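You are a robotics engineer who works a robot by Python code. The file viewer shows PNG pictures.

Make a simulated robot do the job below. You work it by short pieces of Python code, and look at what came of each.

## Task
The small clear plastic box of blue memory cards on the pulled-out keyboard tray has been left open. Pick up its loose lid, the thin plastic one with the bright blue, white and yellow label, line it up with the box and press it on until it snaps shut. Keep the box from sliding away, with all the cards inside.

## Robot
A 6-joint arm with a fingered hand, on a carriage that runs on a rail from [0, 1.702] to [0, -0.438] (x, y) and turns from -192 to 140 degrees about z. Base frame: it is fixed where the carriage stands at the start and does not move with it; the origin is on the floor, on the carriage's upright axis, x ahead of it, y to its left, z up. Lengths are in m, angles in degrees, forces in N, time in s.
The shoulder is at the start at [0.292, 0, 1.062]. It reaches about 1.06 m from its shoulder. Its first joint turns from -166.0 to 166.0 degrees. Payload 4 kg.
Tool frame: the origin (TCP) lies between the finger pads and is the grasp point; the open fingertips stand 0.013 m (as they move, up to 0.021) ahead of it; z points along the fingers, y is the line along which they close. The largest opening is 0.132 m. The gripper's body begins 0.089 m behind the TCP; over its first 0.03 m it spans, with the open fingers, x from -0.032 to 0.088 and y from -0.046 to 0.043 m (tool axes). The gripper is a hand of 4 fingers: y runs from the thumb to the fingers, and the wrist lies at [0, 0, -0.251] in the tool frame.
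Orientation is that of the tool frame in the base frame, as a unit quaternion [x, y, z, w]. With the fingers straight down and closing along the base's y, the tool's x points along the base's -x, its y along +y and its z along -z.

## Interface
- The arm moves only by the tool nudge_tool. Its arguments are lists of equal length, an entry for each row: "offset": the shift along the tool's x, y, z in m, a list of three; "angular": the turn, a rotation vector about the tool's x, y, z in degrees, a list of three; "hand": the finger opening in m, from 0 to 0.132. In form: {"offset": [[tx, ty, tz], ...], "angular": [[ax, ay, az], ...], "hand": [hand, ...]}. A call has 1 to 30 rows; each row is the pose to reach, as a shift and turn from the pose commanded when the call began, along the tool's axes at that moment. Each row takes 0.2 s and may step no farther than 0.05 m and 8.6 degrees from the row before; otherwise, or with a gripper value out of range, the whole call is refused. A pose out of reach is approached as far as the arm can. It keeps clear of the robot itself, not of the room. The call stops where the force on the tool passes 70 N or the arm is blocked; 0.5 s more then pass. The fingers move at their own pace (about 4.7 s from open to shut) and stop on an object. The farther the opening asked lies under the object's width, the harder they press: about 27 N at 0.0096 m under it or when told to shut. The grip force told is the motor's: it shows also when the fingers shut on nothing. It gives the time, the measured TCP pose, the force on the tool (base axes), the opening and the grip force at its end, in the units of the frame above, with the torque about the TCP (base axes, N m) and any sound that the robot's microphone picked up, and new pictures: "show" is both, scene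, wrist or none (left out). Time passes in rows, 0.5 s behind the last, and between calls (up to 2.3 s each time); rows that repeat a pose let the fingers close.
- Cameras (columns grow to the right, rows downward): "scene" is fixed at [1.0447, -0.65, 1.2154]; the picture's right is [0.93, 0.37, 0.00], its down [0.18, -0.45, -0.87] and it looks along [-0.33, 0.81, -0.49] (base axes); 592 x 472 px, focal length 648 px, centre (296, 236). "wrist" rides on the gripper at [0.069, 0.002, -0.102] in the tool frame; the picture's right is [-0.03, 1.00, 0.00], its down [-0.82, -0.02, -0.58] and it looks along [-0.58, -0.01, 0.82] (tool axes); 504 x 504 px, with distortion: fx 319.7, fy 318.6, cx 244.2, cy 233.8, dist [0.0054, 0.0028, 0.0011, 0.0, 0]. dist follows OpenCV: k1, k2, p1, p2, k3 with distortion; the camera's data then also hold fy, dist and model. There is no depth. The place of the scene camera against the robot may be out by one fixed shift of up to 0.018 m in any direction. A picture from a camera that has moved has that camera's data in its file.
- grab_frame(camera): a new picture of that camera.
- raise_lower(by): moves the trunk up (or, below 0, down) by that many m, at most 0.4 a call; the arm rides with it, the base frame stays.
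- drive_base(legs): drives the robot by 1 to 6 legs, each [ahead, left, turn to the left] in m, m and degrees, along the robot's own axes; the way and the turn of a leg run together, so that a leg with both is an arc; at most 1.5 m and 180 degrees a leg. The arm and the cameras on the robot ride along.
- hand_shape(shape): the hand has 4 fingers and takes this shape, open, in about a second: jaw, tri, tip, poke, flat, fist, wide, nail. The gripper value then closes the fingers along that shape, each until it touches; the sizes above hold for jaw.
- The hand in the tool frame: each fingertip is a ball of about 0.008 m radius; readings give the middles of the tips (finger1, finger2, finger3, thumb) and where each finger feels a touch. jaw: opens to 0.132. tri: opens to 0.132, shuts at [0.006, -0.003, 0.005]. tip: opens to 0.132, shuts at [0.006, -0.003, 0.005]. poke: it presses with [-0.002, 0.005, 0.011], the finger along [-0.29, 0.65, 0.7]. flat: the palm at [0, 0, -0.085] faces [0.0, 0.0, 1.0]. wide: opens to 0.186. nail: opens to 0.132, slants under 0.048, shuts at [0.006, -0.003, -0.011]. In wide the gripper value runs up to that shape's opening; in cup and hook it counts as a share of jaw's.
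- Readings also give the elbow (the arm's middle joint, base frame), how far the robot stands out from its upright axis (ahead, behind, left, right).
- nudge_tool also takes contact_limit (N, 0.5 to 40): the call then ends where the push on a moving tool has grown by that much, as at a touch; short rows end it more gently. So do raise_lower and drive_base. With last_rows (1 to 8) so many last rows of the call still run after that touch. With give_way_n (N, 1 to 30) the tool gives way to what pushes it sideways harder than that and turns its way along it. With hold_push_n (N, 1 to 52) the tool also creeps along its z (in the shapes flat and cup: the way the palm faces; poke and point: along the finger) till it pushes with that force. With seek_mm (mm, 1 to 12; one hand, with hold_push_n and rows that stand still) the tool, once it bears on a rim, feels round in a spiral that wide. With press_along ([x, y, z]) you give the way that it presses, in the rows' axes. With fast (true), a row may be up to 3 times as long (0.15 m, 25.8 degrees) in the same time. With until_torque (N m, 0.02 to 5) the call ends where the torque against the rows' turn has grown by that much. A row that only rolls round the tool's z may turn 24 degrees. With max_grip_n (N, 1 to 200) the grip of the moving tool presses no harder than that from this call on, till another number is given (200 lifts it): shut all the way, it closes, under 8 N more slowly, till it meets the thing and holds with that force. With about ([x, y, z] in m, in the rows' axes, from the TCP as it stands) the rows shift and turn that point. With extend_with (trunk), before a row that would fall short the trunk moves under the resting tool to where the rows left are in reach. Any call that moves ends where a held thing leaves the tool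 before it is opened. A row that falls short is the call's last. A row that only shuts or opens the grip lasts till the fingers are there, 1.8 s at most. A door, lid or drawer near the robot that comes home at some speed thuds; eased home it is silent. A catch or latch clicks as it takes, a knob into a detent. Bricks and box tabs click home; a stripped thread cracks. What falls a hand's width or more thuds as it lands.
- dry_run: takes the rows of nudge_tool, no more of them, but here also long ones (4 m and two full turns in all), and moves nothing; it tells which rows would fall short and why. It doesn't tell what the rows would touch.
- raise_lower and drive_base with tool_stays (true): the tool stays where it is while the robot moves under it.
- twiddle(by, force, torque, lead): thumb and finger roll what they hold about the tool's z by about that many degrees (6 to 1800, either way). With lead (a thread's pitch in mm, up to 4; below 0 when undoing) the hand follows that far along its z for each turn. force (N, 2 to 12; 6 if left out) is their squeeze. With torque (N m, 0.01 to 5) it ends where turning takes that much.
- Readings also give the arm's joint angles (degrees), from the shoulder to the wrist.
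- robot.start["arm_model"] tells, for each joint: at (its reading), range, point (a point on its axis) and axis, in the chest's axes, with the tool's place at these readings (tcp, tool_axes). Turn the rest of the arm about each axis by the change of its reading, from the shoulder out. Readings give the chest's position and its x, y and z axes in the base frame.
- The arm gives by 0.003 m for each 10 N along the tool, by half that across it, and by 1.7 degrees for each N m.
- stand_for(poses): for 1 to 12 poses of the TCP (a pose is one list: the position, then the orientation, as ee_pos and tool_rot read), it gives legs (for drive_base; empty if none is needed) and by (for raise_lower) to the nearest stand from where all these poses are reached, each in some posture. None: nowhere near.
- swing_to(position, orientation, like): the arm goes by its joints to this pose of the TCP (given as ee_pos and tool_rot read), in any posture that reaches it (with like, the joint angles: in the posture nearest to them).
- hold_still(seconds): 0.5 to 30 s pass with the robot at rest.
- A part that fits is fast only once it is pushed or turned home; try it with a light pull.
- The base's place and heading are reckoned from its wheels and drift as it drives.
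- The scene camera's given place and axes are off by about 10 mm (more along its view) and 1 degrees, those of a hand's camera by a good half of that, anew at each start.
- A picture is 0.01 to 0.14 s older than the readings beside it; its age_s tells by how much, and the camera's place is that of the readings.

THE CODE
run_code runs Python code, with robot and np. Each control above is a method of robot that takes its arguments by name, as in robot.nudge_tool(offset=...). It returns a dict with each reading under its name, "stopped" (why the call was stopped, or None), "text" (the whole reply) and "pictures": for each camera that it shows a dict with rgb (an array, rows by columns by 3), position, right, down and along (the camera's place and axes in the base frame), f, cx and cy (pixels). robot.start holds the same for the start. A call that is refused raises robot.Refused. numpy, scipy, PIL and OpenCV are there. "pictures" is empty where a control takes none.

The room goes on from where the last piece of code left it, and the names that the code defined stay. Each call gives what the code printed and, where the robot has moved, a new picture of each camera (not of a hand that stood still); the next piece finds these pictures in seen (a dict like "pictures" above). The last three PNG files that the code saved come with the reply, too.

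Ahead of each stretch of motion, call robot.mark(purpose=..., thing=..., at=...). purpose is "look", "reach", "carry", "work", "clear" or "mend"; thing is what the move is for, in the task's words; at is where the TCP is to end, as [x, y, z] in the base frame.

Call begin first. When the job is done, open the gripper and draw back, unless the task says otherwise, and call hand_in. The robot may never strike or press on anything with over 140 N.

Request:
begin()

```text
The code runs in /workdir/runs/start0.
clock: 0.0
ee_pos: [0.6798, -0.2896, 0.8996]
tool_rot: [0.0, 1.0, 0.0, 0.0]
ft_force: [-0.1, 0.3, 0.1]
ft_torque: [0.04, -0.04, 0.0]
width: 0.1319
grasp_force: 0.1
shape: jaw
fingertips: [[0.0184, 0.0745, 0.0052], [-0.0181, 0.074, 0.0052], [-0.0175, -0.0743, 0.0046], [0.0187, -0.0738, 0.0049]]
joint angles: [36.7, 26.1, 0.0, 116.3, 0.0, 37.6, -126.7]
elbow: [0.4699, -0.1315, 1.4208]
trunk travel left (down, up): [-0.377, 0.251]
robot x, y, heading: [0.002, -0.0028, 0.1]
stands out: [0.744, 0.3, 1.932, 0.668]
chest position: [0.2922, -0.0008, 1.0615]
chest axes: [[1.0, 0.0, 0.0], [0.0, 1.0, 0.0], [0.0, 0.0, 1.0]]
at 0 s; pictures: scene, wrist
```

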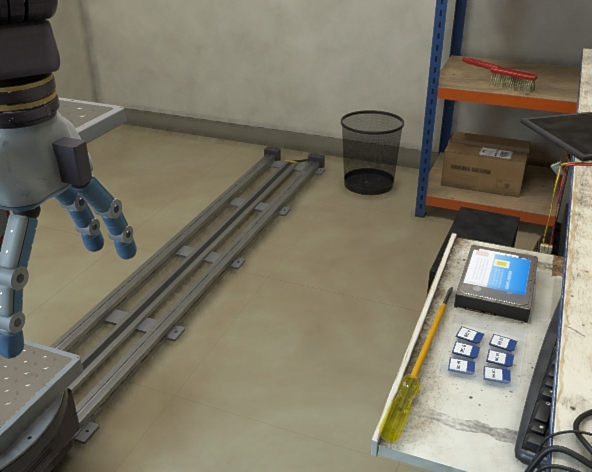

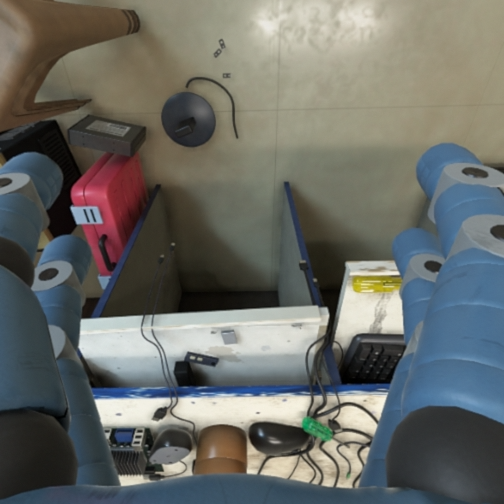

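```python
from PIL import Image
import cv2
s=robot.start
print(s.keys())
print(s['arm_model'])
for k,p in s['pictures'].items():
    print(k,{a:b for a,b in p.items() if a!='rgb'})
def crop(p,x0,y0,x1,y1,sc,name):
    im=Image.fromarray(p['rgb'] if isinstance(p,dict) else p).crop((x0,y0,x1,y1)).resize(((x1-x0)*sc,(y1-y0)*sc),Image.BICUBIC)
    im.save(name)
crop(s['pictures']['scene'],420,220,570,400,6,'a.png')
```

```text
dict_keys(['stopped', 'text', 'clock', 'ee_pos', 'tool_rot', 'ft_force', 'ft_torque', 'width', 'grasp_force', 'shape', 'fingertips', 'joint angles', 'elbow', 'trunk travel left (down, up)', 'robot x, y, heading', 'stands out', 'chest position', 'chest axes', 'pictures', 'arm_model'])
{'at': [36.73, 26.12, 0.0, 116.29, -0.01, 37.58, -126.73], 'range': [[-164.0, 164.0], [-84.0, 118.0], [0.0, 0.0], [2.0, 147.0], [-164.0, 164.0], [-115.0, 115.0], [-172.0, 172.0]], 'point': [[0.0, 0.0, -0.1625], [0.0, 0.0, 0.0], [0.0449, -0.0335, 0.1142], [0.1785, -0.1331, 0.3631], [0.2627, -0.196, 0.2921], [0.3877, -0.2893, 0.0895], [0.3877, -0.2893, 0.0195]], 'axis': [[0.0, 0.0, -1.0], [0.598, 0.8015, 0.0], [0.0, 0.0, 0.0], [0.598, 0.8015, 0.0], [0.4889, -0.3648, -0.7924], [0.5979, 0.8015, -0.0001], [0.0, -0.0001, -1.0]], 'slides': [False, False, False, False, False, False, False], 'tcp': [0.3877, -0.2893, -0.1618], 'tool_axes': [[-1.0, -0.0001, 0.0], [-0.0001, 1.0, -0.0001], [0.0, -0.0001, -1.0]]}
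scene {'position': array([ 1.0447, -0.65  ,  1.2154]), 'right': array([0.9278, 0.373 , 0.    ]), 'down': array([ 0.1826, -0.4541, -0.872 ]), 'along': array([-0.3253,  0.8091, -0.4895]), 'f': 648.4, 'cx': 296.0, 'cy': 236.0, 'age_s': 0.082}
wrist {'position': array([ 0.6114, -0.2882,  1.002 ]), 'right': array([2.540e-02, 9.997e-01, 2.000e-04]), 'down': array([ 0.8169, -0.0208,  0.5765]), 'along': array([ 0.5763, -0.0144, -0.8171]), 'f': 319.7, 'cx': 244.2, 'cy': 233.8, 'fy': 318.6, 'dist': array([0.0054, 0.0028, 0.0011, 0.    , 0.    ]), 'model': 'radial', 'age_s': 0.042}
at 0 s; pictures: a.png
```

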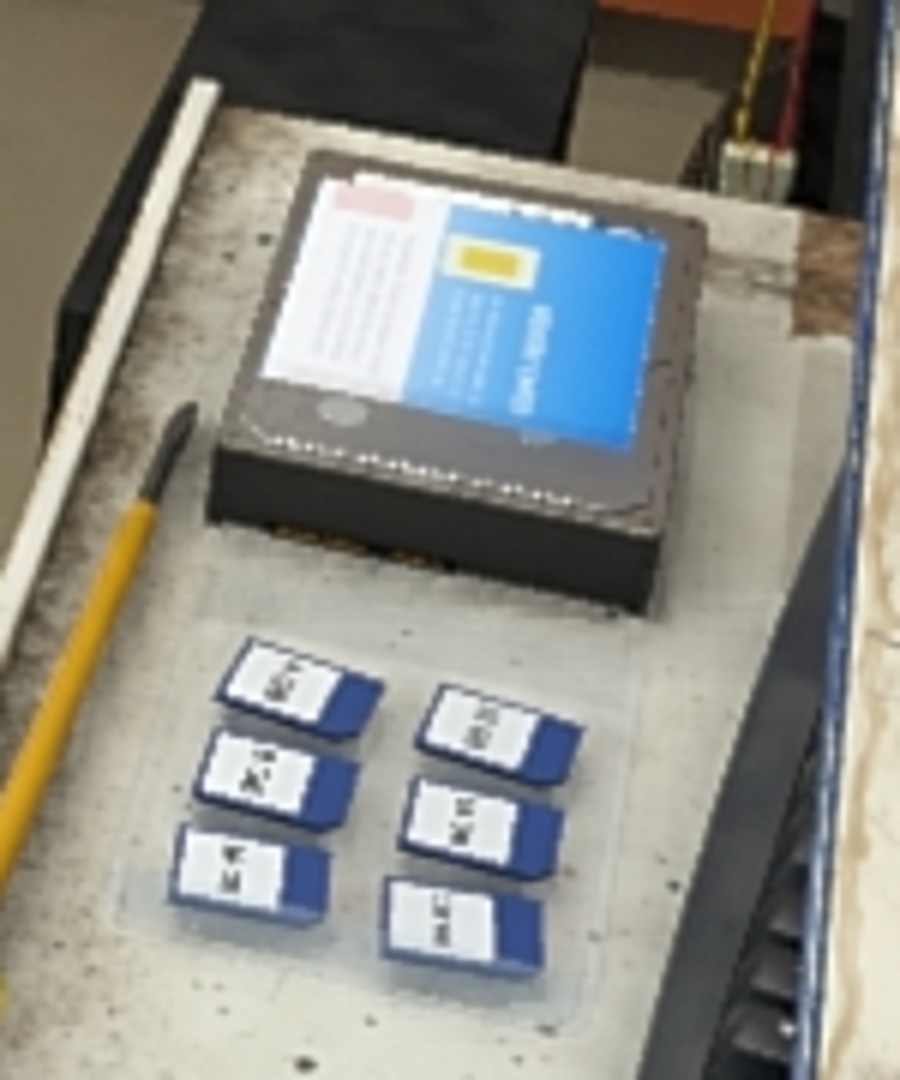

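```python
def avg(cam,n=8):
    ps=[robot.grab_frame(camera=cam) for i in range(n)]
    ps=[p['pictures'][cam] if 'pictures' in p else p for p in ps]
    q=dict(ps[-1]); q['f32']=np.mean([p['rgb'].astype(float) for p in ps],0); q['rgb']=np.clip(q['f32'].round(),0,255).astype(np.uint8)
    return q
S0=avg('scene',12); W0=avg('wrist',6)
def ray(p,u,v):
    if 'dist' in p:
        K=np.array([[p['f'],0,p['cx']],[0,p['fy'],p['cy']],[0,0,1]])
        x,y=cv2.undistortPoints(np.array([[[u,v]]],float),K,np.array(p['dist']))[0,0]
    else:
        x=(u-p['cx'])/p['f'];y=(v-p['cy'])/p['f']
    d=x*np.array(p['right'])+y*np.array(p['down'])+np.array(p['along'])
    return np.array(p['position']),d/np.linalg.norm(d)
def onz(p,u,v,z):
    o,d=ray(p,u,v);return o+d*(z-o[2])/d[2]
def proj(p,P):
    P=np.atleast_2d(P)-np.array(p['position'])
    c=np.stack([P@p['right'],P@p['down'],P@p['along']],1)
    if 'dist' in p:
        K=np.array([[p['f'],0,p['cx']],[0,p['fy'],p['cy']],[0,0,1]])
        return cv2.projectPoints(c,np.zeros(3),np.zeros(3),K,np.array(p['dist']))[0][:,0]
    return np.stack([c[:,0]/c[:,2]*p['f']+p['cx'],c[:,1]/c[:,2]*p['f']+p['cy']],1)
def tri(*obs):
    A=np.zeros((3,3));b=np.zeros(3);rs=[]
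    for p,u,v in obs:
        o,d=ray(p,u,v);M=np.eye(3)-np.outer(d,d);A+=M;b+=M@o;rs.append((o,M))
    X=np.linalg.solve(A,b)
    return X,[np.linalg.norm(M@(X-o)) for o,M in rs]
def crop(p,x0,y0,x1,y1,sc,name,gain=None,grid=None):
    a=p['f32'] if 'f32' in p else p['rgb'].astype(float)
    a=a[y0:y1,x0:x1]
    if gain: a=(a-gain[0])/(gain[1]-gain[0])*255
    a=cv2.resize(a.astype(np.float32),None,fx=sc,fy=sc,interpolation=cv2.INTER_CUBIC)
    a=np.clip(a,0,255).astype(np.uint8).copy()
    if grid:
        for x in range((x0//grid+1)*grid,x1,grid):
            X=int((x-x0+.5)*sc);cv2.line(a,(X,0),(X,8),(255,0,0),1);cv2.putText(a,str(x),(X-12,20),0,.4,(255,0,0),1)
        for y in range((y0//grid+1)*grid,y1,grid):
            Y=int((y-y0+.5)*sc);cv2.line(a,(0,Y),(8,Y),(255,0,0),1);cv2.putText(a,str(y),(10,Y+4),0,.4,(255,0,0),1)
    Image.fromarray(a).save(name);return a
crop(S0,425,310,545,405,9,'a.png',gain=(110,230),grid=10)
crop(S0,440,230,550,330,9,'b.png',grid=10)
crop(W0,320,240,420,400,6,'c.png',grid=10)
print(tri((S0,373,441),(W0,346,262)))
print(tri((S0,388,438),(W0,353,283)))
```

```text
(array([ 0.92515134, -0.13764185,  0.6474568 ]), [np.float64(0.011411916728645425), np.float64(0.011411916728645432)])
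(array([ 0.94483517, -0.13447149,  0.66463727]), [np.float64(0.00447996039612776), np.float64(0.004479960396127662)])
at 0 s; pictures: a.png, b.png, c.png
```

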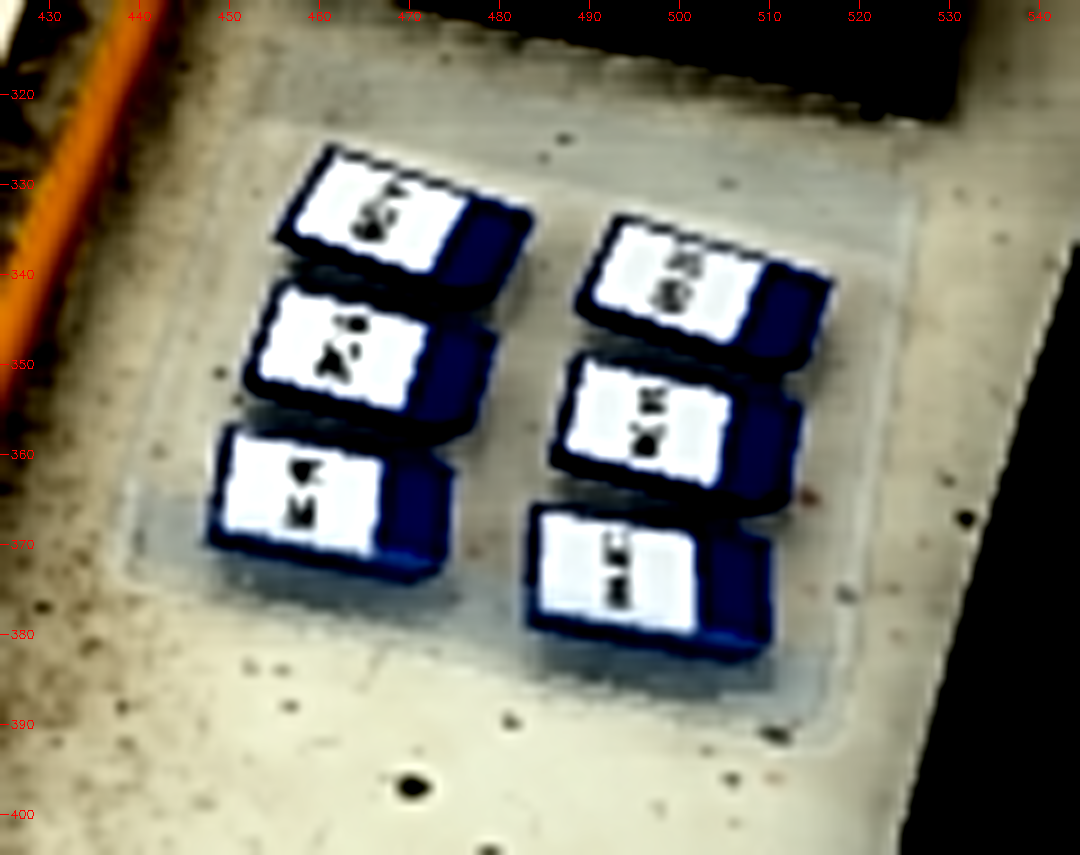

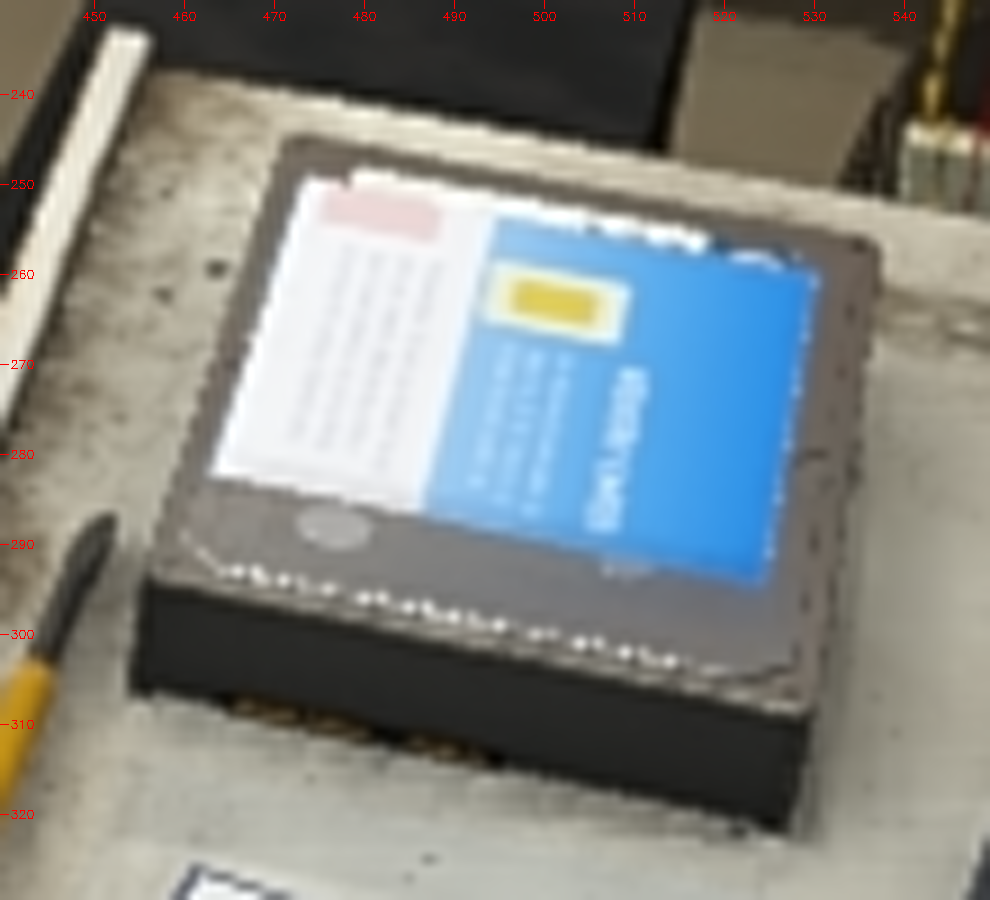

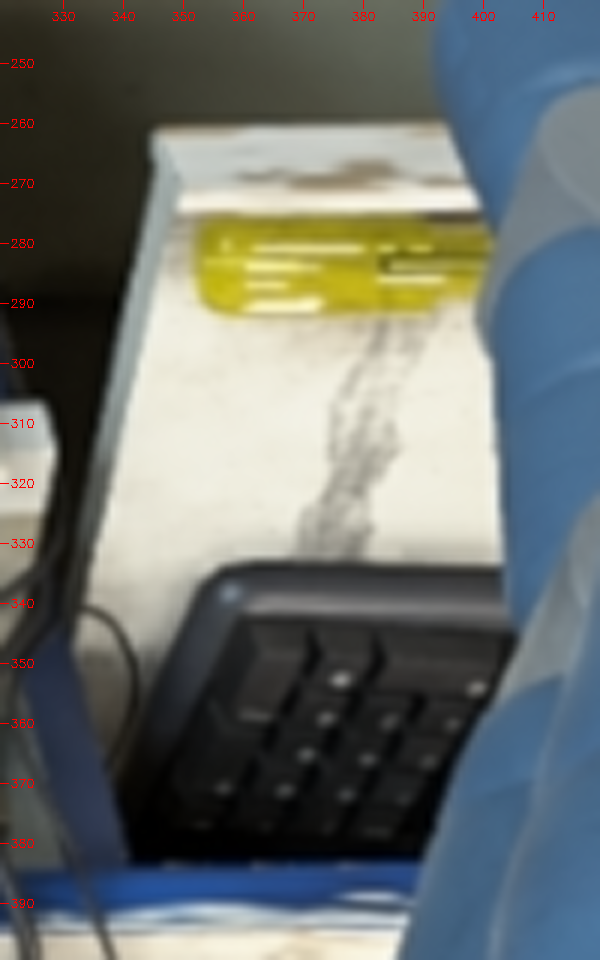

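```python
crop(S0,360,400,592,472,5,'a.png',grid=10)
crop(S0,0,0,592,472,2,'b.png',grid=50)
crop(W0,0,0,504,504,2,'c.png',grid=50)
np.set_printoptions(precision=4,suppress=True)
for z in (0.645,0.655,0.665):
    print('z',z)
    hb=[onz(S0,u,v,z) for u,v in [(454,306.5),(528,322)]]
    ht=[onz(S0,u,v,z+.026) for u,v in [(455.5,293.5),(530,309),(537.5,256),(471,244)]]
    print(np.array(hb),np.array(ht),np.linalg.norm(ht[0]-ht[1]),np.linalg.norm(ht[2]-ht[1]))
    bb=[onz(S0,u,v,z) for u,v in [(437,374),(518,394.5),(526,339),(451,322)]]
    print(np.array(bb))
    c=[onz(S0,u,v,z+.004) for u,v in [(483,379),(483.5,365.5),(510.5,369)]]
    print(np.linalg.norm(c[0]-c[1]),np.linalg.norm(c[2]-c[1]))
print(tri((S0,514,450),(W0,355,334)))
for z in (.72,.74,.76,.78): print(z,onz(S0,551,440,z),onz(S0,572,180,z),onz(W0,350,392,z),onz(W0,150,397,z))
```

```text
z 0.645
[[0.9672 0.1804 0.645 ]
 [1.0738 0.1817 0.645 ]] [[0.967  0.1765 0.671 ]
 [1.0726 0.1769 0.671 ]
 [1.072  0.3347 0.671 ]
 [0.9657 0.3339 0.671 ]] 0.10555216654819156 0.15780971614391687
[[0.9732 0.0205 0.645 ]
 [1.0747 0.0204 0.645 ]
 [1.0745 0.1395 0.645 ]
 [0.97   0.1399 0.645 ]]
0.02704113048048309 0.03425021080924638
z 0.655
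[[0.9686 0.1658 0.655 ]
 [1.0733 0.1671 0.655 ]] [[0.9684 0.1613 0.681 ]
 [1.0721 0.1617 0.681 ]
 [1.0715 0.3166 0.681 ]
 [0.9671 0.3159 0.681 ]] 0.10361329500983382 0.1549109337018905
[[0.9744 0.0087 0.655 ]
 [1.0742 0.0086 0.655 ]
 [1.074  0.1257 0.655 ]
 [0.9713 0.1261 0.655 ]]
0.026563709391491497 0.03364551075964832
z 0.665
[[0.9699 0.1513 0.665 ]
 [1.0728 0.1525 0.665 ]] [[0.9699 0.1462 0.691 ]
 [1.0716 0.1465 0.691 ]
 [1.071  0.2985 0.691 ]
 [0.9686 0.2978 0.691 ]] 0.10167442347147608 0.15201215125986403
[[ 0.9757 -0.003   0.665 ]
 [ 1.0737 -0.0031  0.665 ]
 [ 1.0735  0.1118  0.665 ]
 [ 0.9726  0.1122  0.665 ]]
0.026086288302499847 0.03304081071004979
(array([ 1.0751, -0.1034,  0.6603]), [np.float64(0.01005130259466188), np.float64(0.010051302594661792)])
0.72 [ 1.1076 -0.1228  0.72  ] [1.1091 0.5546 0.72  ] [ 1.1355 -0.1265  0.72  ] [ 1.1428 -0.46    0.72  ]
0.74 [ 1.1051 -0.1441  0.74  ] [1.1065 0.5059 0.74  ] [ 1.0983 -0.138   0.74  ] [ 1.1051 -0.4478  0.74  ]
0.76 [ 1.1025 -0.1653  0.76  ] [1.1039 0.4573 0.76  ] [ 1.0612 -0.1494  0.76  ] [ 1.0674 -0.4356  0.76  ]
0.78 [ 1.1    -0.1866  0.78  ] [1.1013 0.4087 0.78  ] [ 1.024  -0.1609  0.78  ] [ 1.0297 -0.4234  0.78  ]
at 0 s; pictures: a.png, b.png, c.png
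```

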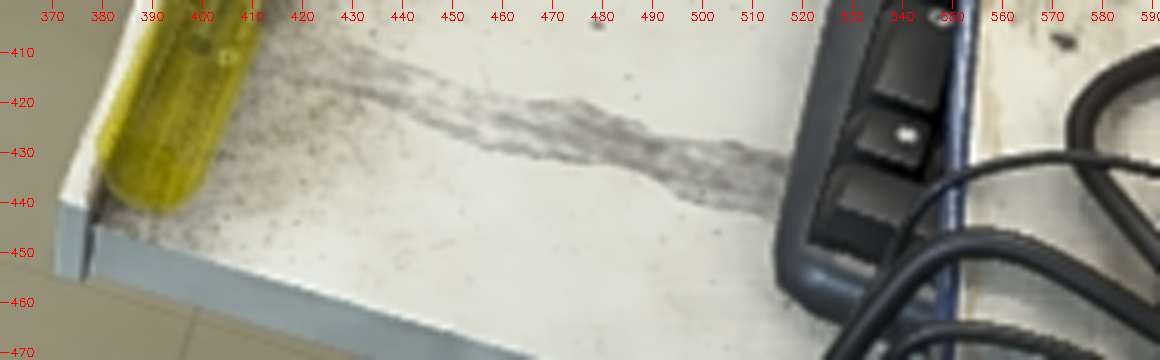

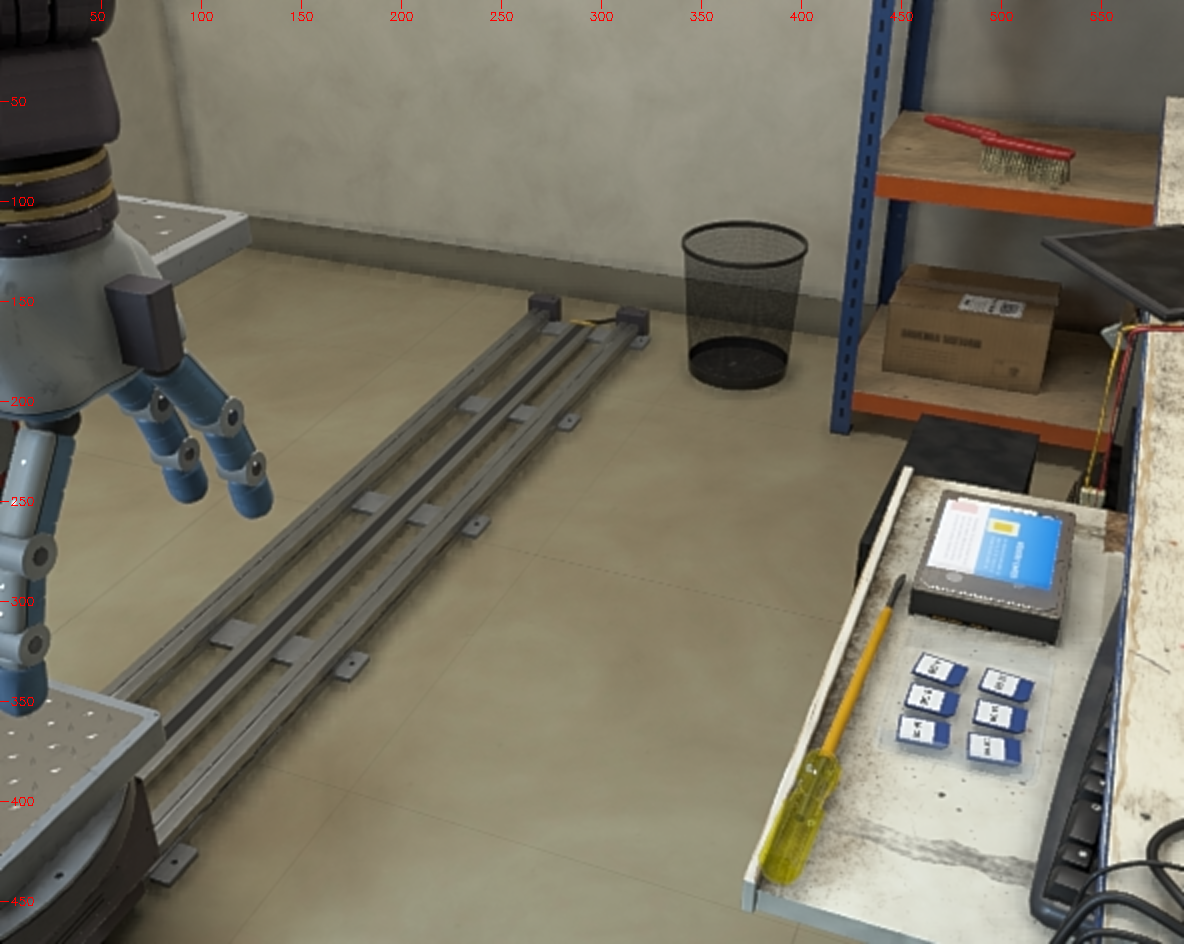

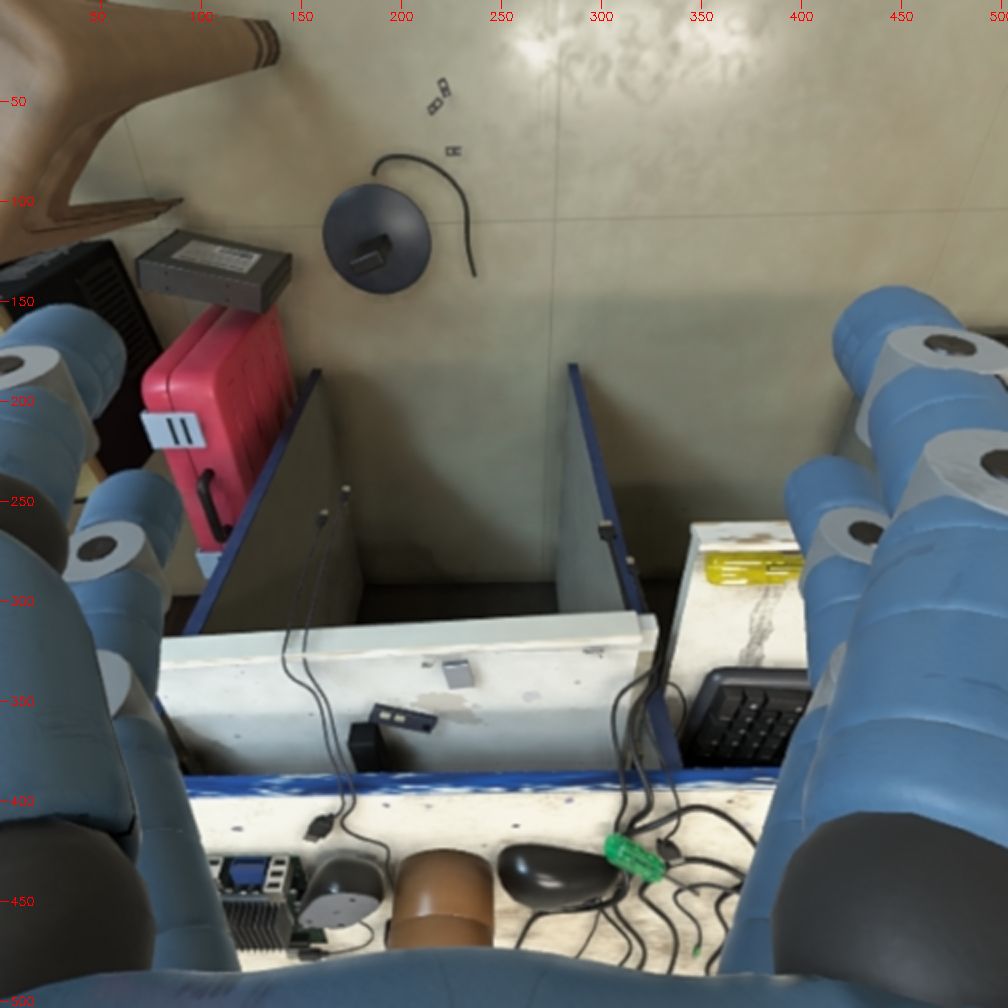

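```python
from scipy.spatial.transform import Rotation as R
st=robot.start
def rows_to(P,Rt=None,hand=None,n=None,via=None,frm=None,vmax=0.04,smooth=True):
    p0=np.array(st['ee_pos']) if frm is None else np.array(frm[0]); R0=R.from_quat(st['tool_rot']) if frm is None else frm[1]
    Rt=R0 if Rt is None else Rt
    rv=(R0.inv()*Rt).as_rotvec(degrees=True)
    P=np.array(P,float)
    ctrl=[p0]+([np.array(v,float) for v in via] if via else [])+[P]
    def bez(t):
        c=list(ctrl)
        while len(c)>1:c=[a*(1-t)+b*t for a,b in zip(c[:-1],c[1:])]
        return c[0]
    ts=np.linspace(0,1,201);pts=np.array([bez(t) for t in ts]);L=np.r_[0,np.cumsum(np.linalg.norm(np.diff(pts,axis=0),axis=1))]
    if n is None:n=int(max(2,np.ceil(L[-1]*1.5/vmax),np.ceil(np.linalg.norm(rv)*1.5/8)))
    off=[];ang=[];h=[]
    for i in range(1,n+1):
        t=i/n;f=t*t*(3-2*t) if smooth else t
        q=bez(np.interp(f*L[-1],L,ts)) if L[-1]>1e-9 else P
        off.append(R0.inv().apply(q-p0).tolist());ang.append((rv*f).tolist());h.append(hand)
    return dict(offset=off,angular=ang,hand=h)
RD=R.from_quat([0,1,0,0])
for P in ([0.97,0.055,0.77],[1.02,0.22,0.76],[1.025,0.22,0.69],[1.025,0.055,0.67]):
    print(robot.dry_run(**rows_to(P,RD,0.132))['text'])
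for z in (.74,.78,.85): print(onz(S0,521,121,z),onz(S0,585,160,z))
```

```text
every row is in reach
fingertips at the last pose, as now bent (base frame): [[0.952, 0.129, 0.765], [0.988, 0.129, 0.765], [0.988, -0.019, 0.765], [0.952, -0.019, 0.765]]
every row is in reach
fingertips at the last pose, as now bent (base frame): [[1.002, 0.294, 0.755], [1.038, 0.294, 0.755], [1.038, 0.146, 0.755], [1.002, 0.146, 0.755]]
every row is in reach
fingertips at the last pose, as now bent (base frame): [[1.007, 0.294, 0.685], [1.043, 0.294, 0.685], [1.043, 0.146, 0.685], [1.007, 0.146, 0.685]]
every row is in reach
fingertips at the last pose, as now bent (base frame): [[1.007, 0.129, 0.665], [1.043, 0.129, 0.665], [1.043, -0.019, 0.665], [1.007, -0.019, 0.665]]
[0.994  0.7969 0.74  ] [1.1267 0.6126 0.74  ]
[0.9982 0.6751 0.78  ] [1.1198 0.5063 0.78  ]
[1.0057 0.4621 0.85  ] [1.1078 0.3204 0.85  ]
at 0 s; pictures: scene, wrist
```

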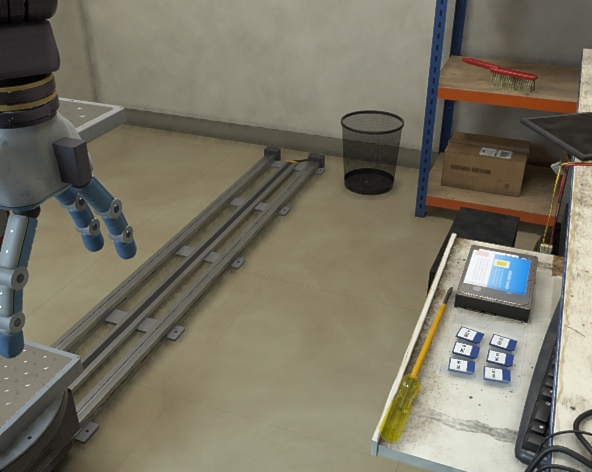

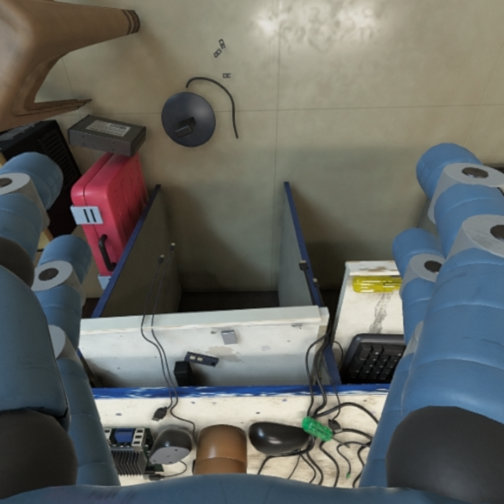

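```python
cmd=[np.array(st['ee_pos'],float),R.from_quat(st['tool_rot'])]
def go(P,Rt=None,hand=None,n=None,via=None,vmax=0.045,smooth=True,hold=0,**kw):
    global st,cmd
    Rt=cmd[1] if Rt is None else Rt
    r=rows_to(P,Rt,hand,n,via,frm=cmd,vmax=vmax,smooth=smooth)
    for k in r: r[k]+= [r[k][-1]]*hold
    st=robot.nudge_tool(**r,**kw)
    cmd=[np.array(P,float),Rt]
    if st['stopped']: cmd=[np.array(st['ee_pos'],float),R.from_quat(st['tool_rot'])]
    print(st['text'])
    return st
robot.mark(purpose="reach",thing="loose lid",at=[0.985,0.055,0.765])
go([0.985,0.055,0.765],RD,0.132,via=[[0.9,-0.08,0.85]])
W1=avg('wrist',12);S1=avg('scene',6)
crop(W1,110,110,400,400,4,'a.png',grid=20)
```

```text
clock: 3.8
ee_pos: [0.9863, 0.055, 0.7659]
tool_rot: [0.0, 1.0, 0.0, 0.0]
ft_force: [-0.2, -0.3, 0.3]
ft_torque: [-0.02, 0.03, 0.02]
width: 0.1319
grasp_force: 0.0
shape: jaw
fingertips: [[0.0184, 0.0745, 0.0052], [-0.0181, 0.074, 0.0052], [-0.0175, -0.0743, 0.0046], [0.0187, -0.0738, 0.0049]]
joint angles: [-4.5, 60.4, 0.0, 71.2, -0.1, 48.5, -85.4]
elbow: [0.6805, 0.0309, 1.2356]
joints allow a turn about the tool's z of: [250.0, -80.0]
trunk travel left (down, up): [-0.377, 0.251]
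robot x, y, heading: [0.002, -0.0028, 0.1]
stands out: [1.038, 0.3, 1.932, 0.668]
chest position: [0.2922, -0.0008, 1.0615]
chest axes: [[1.0, 0.0, 0.0], [0.0, 1.0, 0.0], [0.0, 0.0, 1.0]]
at 4 s; pictures: scene, wrist, a.png
```

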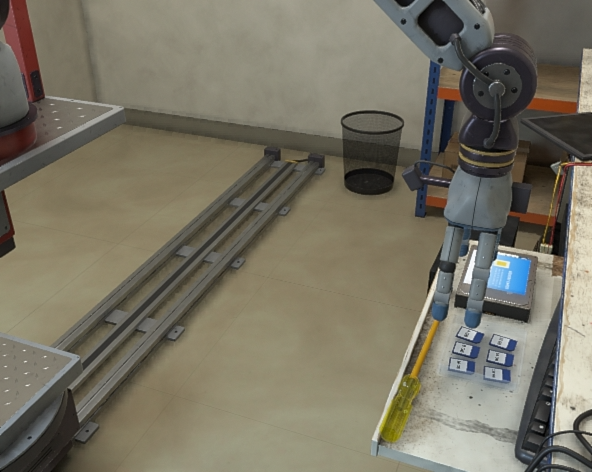

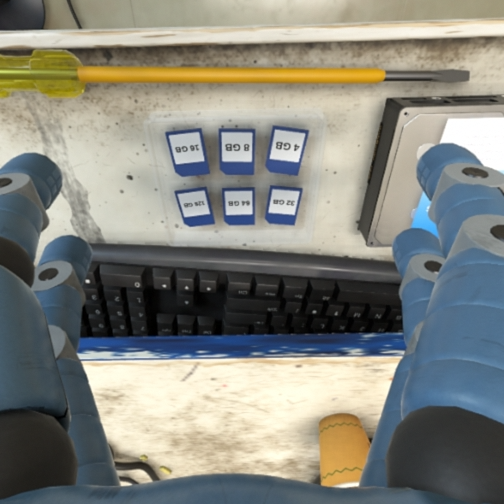

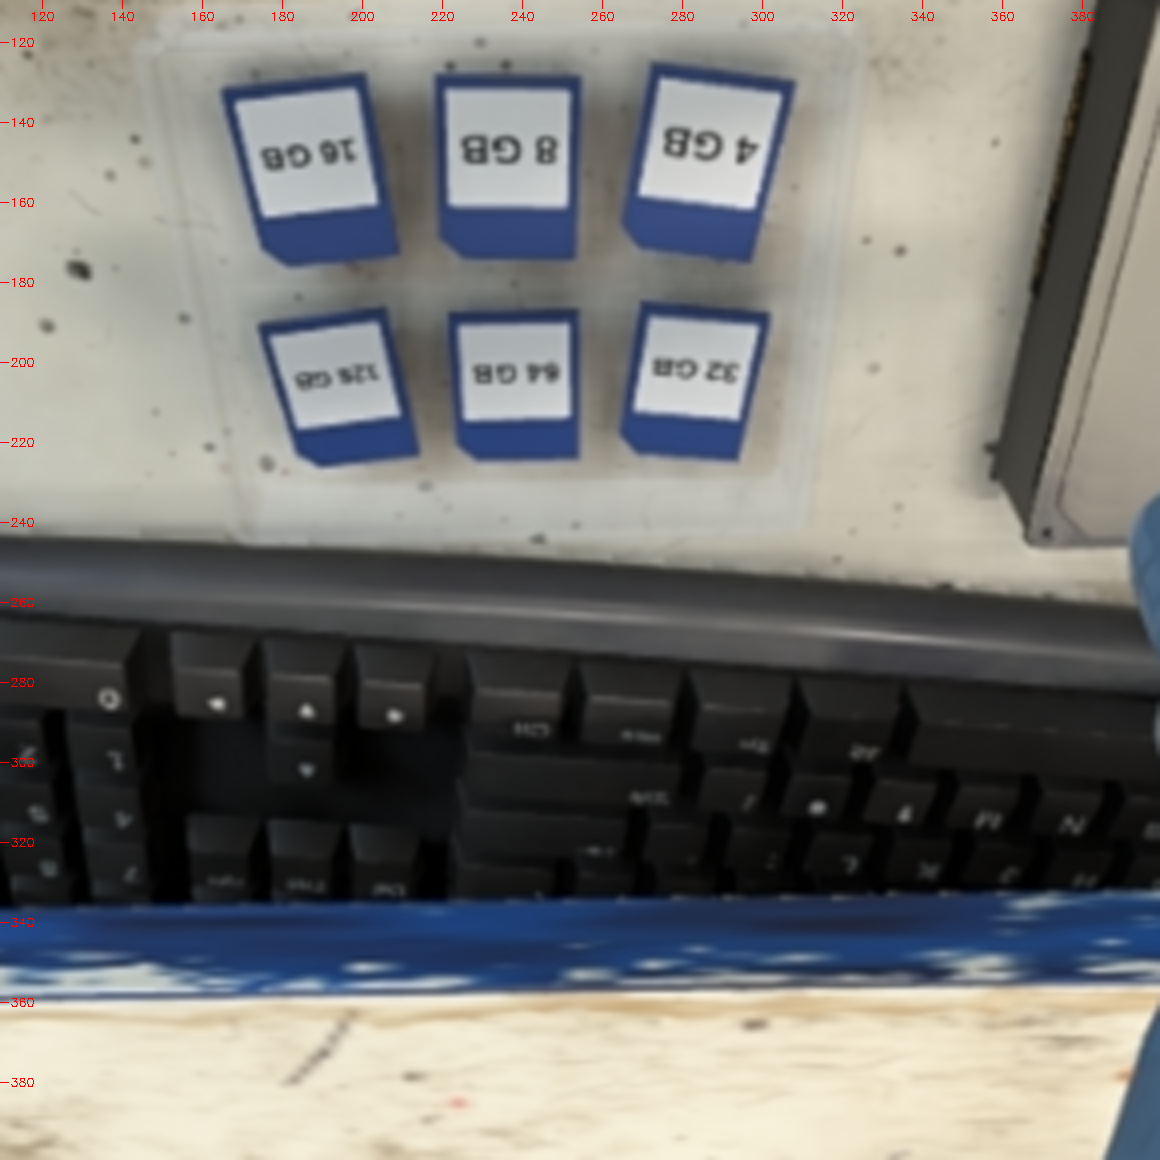

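```python
W1=avg('wrist',30)
crop(W1,135,100,340,255,6,'a.png',gain=(140,215),grid=10)
f=W1['f32'];d=(f[...,2]-f[...,0]*.5-f[...,1]*.5)
crop({'f32':np.stack([d]*3,-1)},135,100,340,255,6,'b.png',gain=(-25,3),grid=10)
crop(W1,345,85,504,260,6,'c.png',grid=10)
print({a:b for a,b in W1.items() if a not in('rgb','f32')})
for z in (.66,.665,.67,.675,.68):
    c=[onz(W1,u,v,z) for u,v in [(218,127.7),(254.7,128),(253.5,174),(221,187),(254.2,186.7),(254.3,224.3)]]
    print(z,np.linalg.norm(c[0]-c[1]),np.linalg.norm(c[2]-c[1]),np.linalg.norm(c[3]-c[4]),np.linalg.norm(c[5]-c[4]))
print(tri((S0,470.3,397),(W1,129,177)), tri((S0,510.5,391),(W1,176,225.5)),tri((S0,531.7,367),(W1,244,244)),tri((S0,487,325),(W1,334.3,172)))
```

```text
{'position': array([0.9176, 0.0563, 0.8677]), 'right': array([ 0.0262,  0.9997, -0.0005]), 'down': array([ 0.8161, -0.0211,  0.5774]), 'along': array([ 0.5772, -0.0155, -0.8165]), 'f': 319.7, 'cx': 244.2, 'cy': 233.8, 'fy': 318.6, 'dist': array([0.0054, 0.0028, 0.0011, 0.    , 0.    ]), 'model': 'radial', 'age_s': 0.041}
0.66 0.023640888243345818 0.03217006322991036 0.023932728539915557 0.03261797723805715
0.665 0.02307177682679923 0.031395627427553446 0.023356591598656155 0.03183275872004897
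0.67 0.02250266541025262 0.03062119162519642 0.022780454657396754 0.031047540202041004
0.675 0.021933553993706015 0.029846755822839285 0.02220431771613736 0.030262321684032818
0.68 0.02136444257715941 0.029072320020482368 0.021628180774877947 0.029477103166024858
(array([ 1.017 , -0.0267,  0.6607]), [np.float64(0.004131564955307058), np.float64(0.00413156495530676)]) (array([1.0605, 0.0006, 0.6604]), [np.float64(0.005128025180577099), np.float64(0.005128025180576787)]) (array([1.0808, 0.0542, 0.6608]), [np.float64(0.005889843672478459), np.float64(0.005889843672478443)]) (array([1.0161, 0.118 , 0.6653]), [np.float64(0.005480966010006991), np.float64(0.005480966010006468)])
at 4 s; pictures: a.png, b.png, c.png
```

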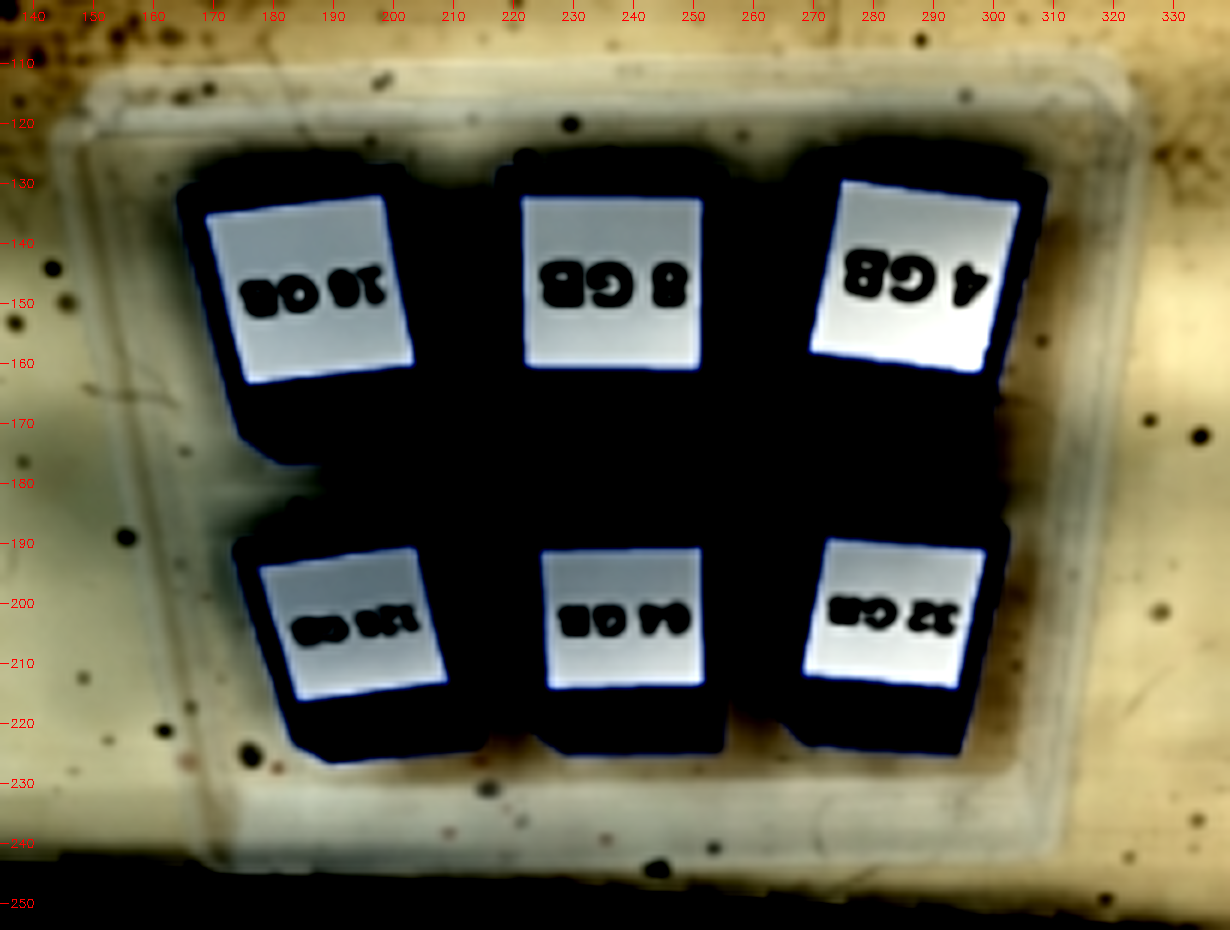

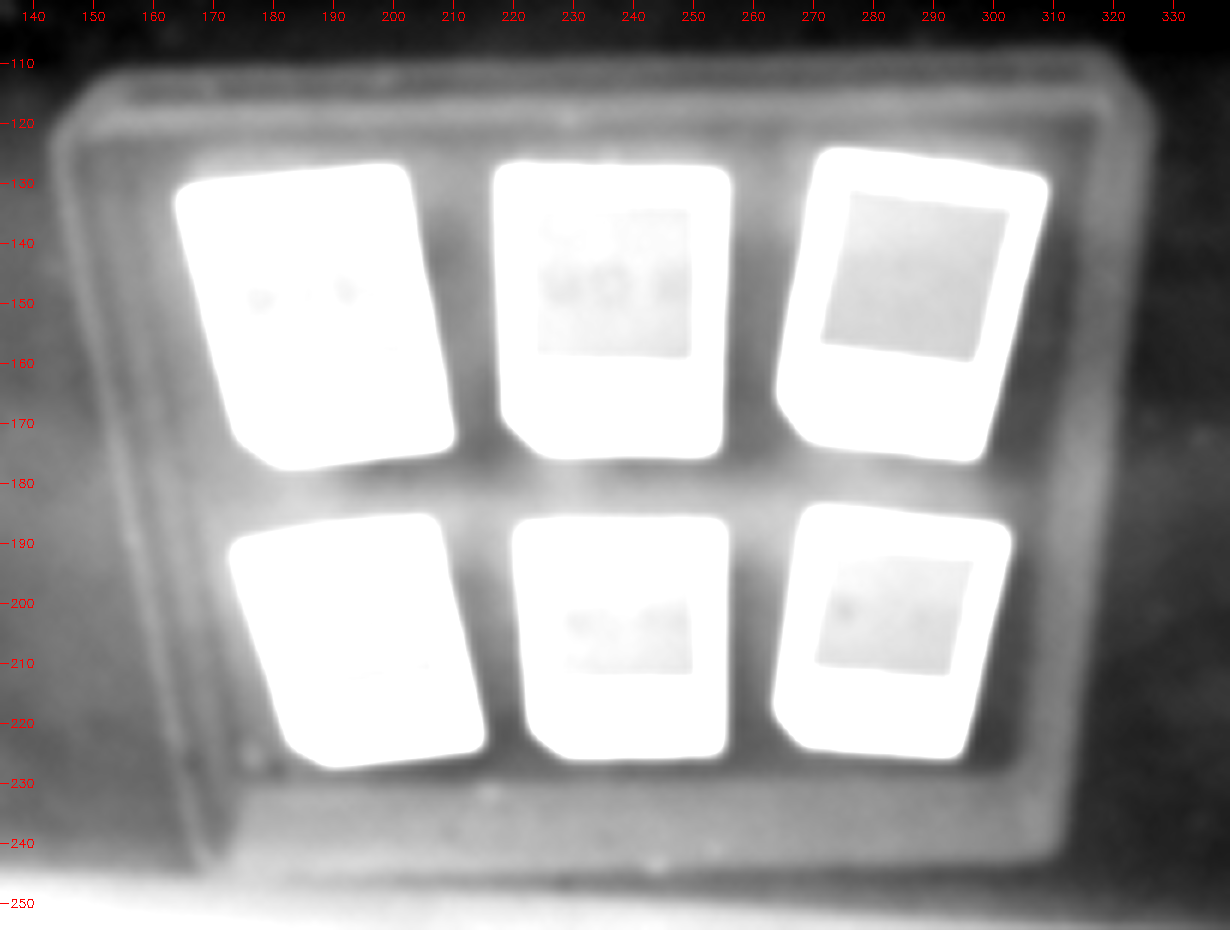

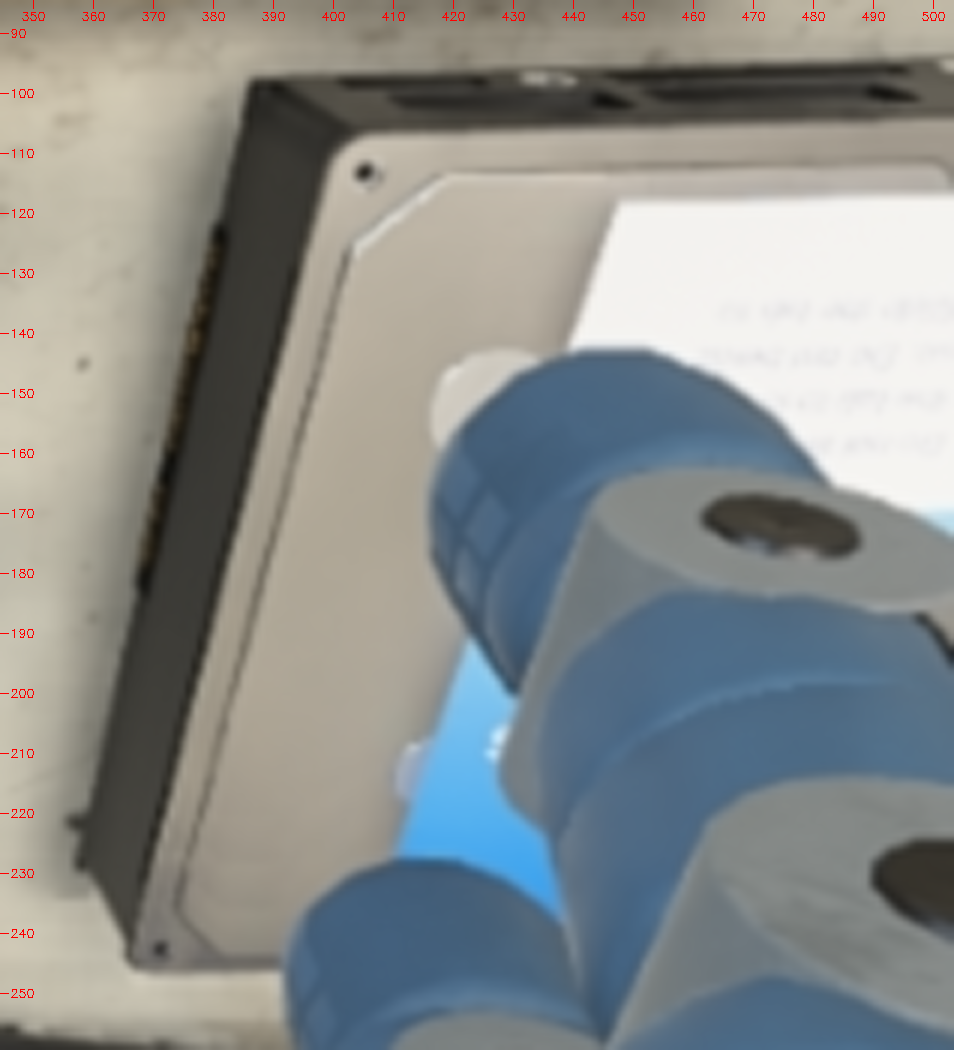

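```python
def chroma(p):
    f=p['f32'];d=(f[...,2]-f[...,0]*.5-f[...,1]*.5);return {'f32':np.stack([d]*3,-1)}
robot.mark(purpose="reach",thing="loose lid",at=[1.0,0.222,0.765])
go([1.0,0.222,0.765],RD,0.132)
W2=avg('wrist',30);S2=avg('scene',8)
crop(W2,90,60,400,260,4,'a.png',grid=20)
crop(chroma(W2),90,60,400,260,4,'b.png',gain=(-25,10),grid=20)
```

```text
clock: 5.5
ee_pos: [1.0004, 0.222, 0.7653]
tool_rot: [0.0, 1.0, 0.0, 0.0]
ft_force: [-0.2, -0.2, 0.1]
ft_torque: [0.0, 0.0, 0.0]
width: 0.1319
grasp_force: 0.0
shape: jaw
fingertips: [[0.0184, 0.0745, 0.0052], [-0.0181, 0.074, 0.0052], [-0.0175, -0.0743, 0.0046], [0.0187, -0.0738, 0.0049]]
joint angles: [-17.4, 67.0, 0.0, 56.5, -0.1, 56.6, -72.6]
elbow: [0.6793, 0.119, 1.1881]
joints allow a turn about the tool's z of: [240.0, -100.0]
trunk travel left (down, up): [-0.377, 0.251]
robot x, y, heading: [0.002, -0.0028, 0.1]
stands out: [1.057, 0.3, 1.932, 0.668]
chest position: [0.2922, -0.0008, 1.0616]
chest axes: [[1.0, -0.0001, 0.0], [0.0001, 1.0, 0.0], [0.0, 0.0, 1.0]]
at 6 s; pictures: scene, wrist, a.png, b.png
```

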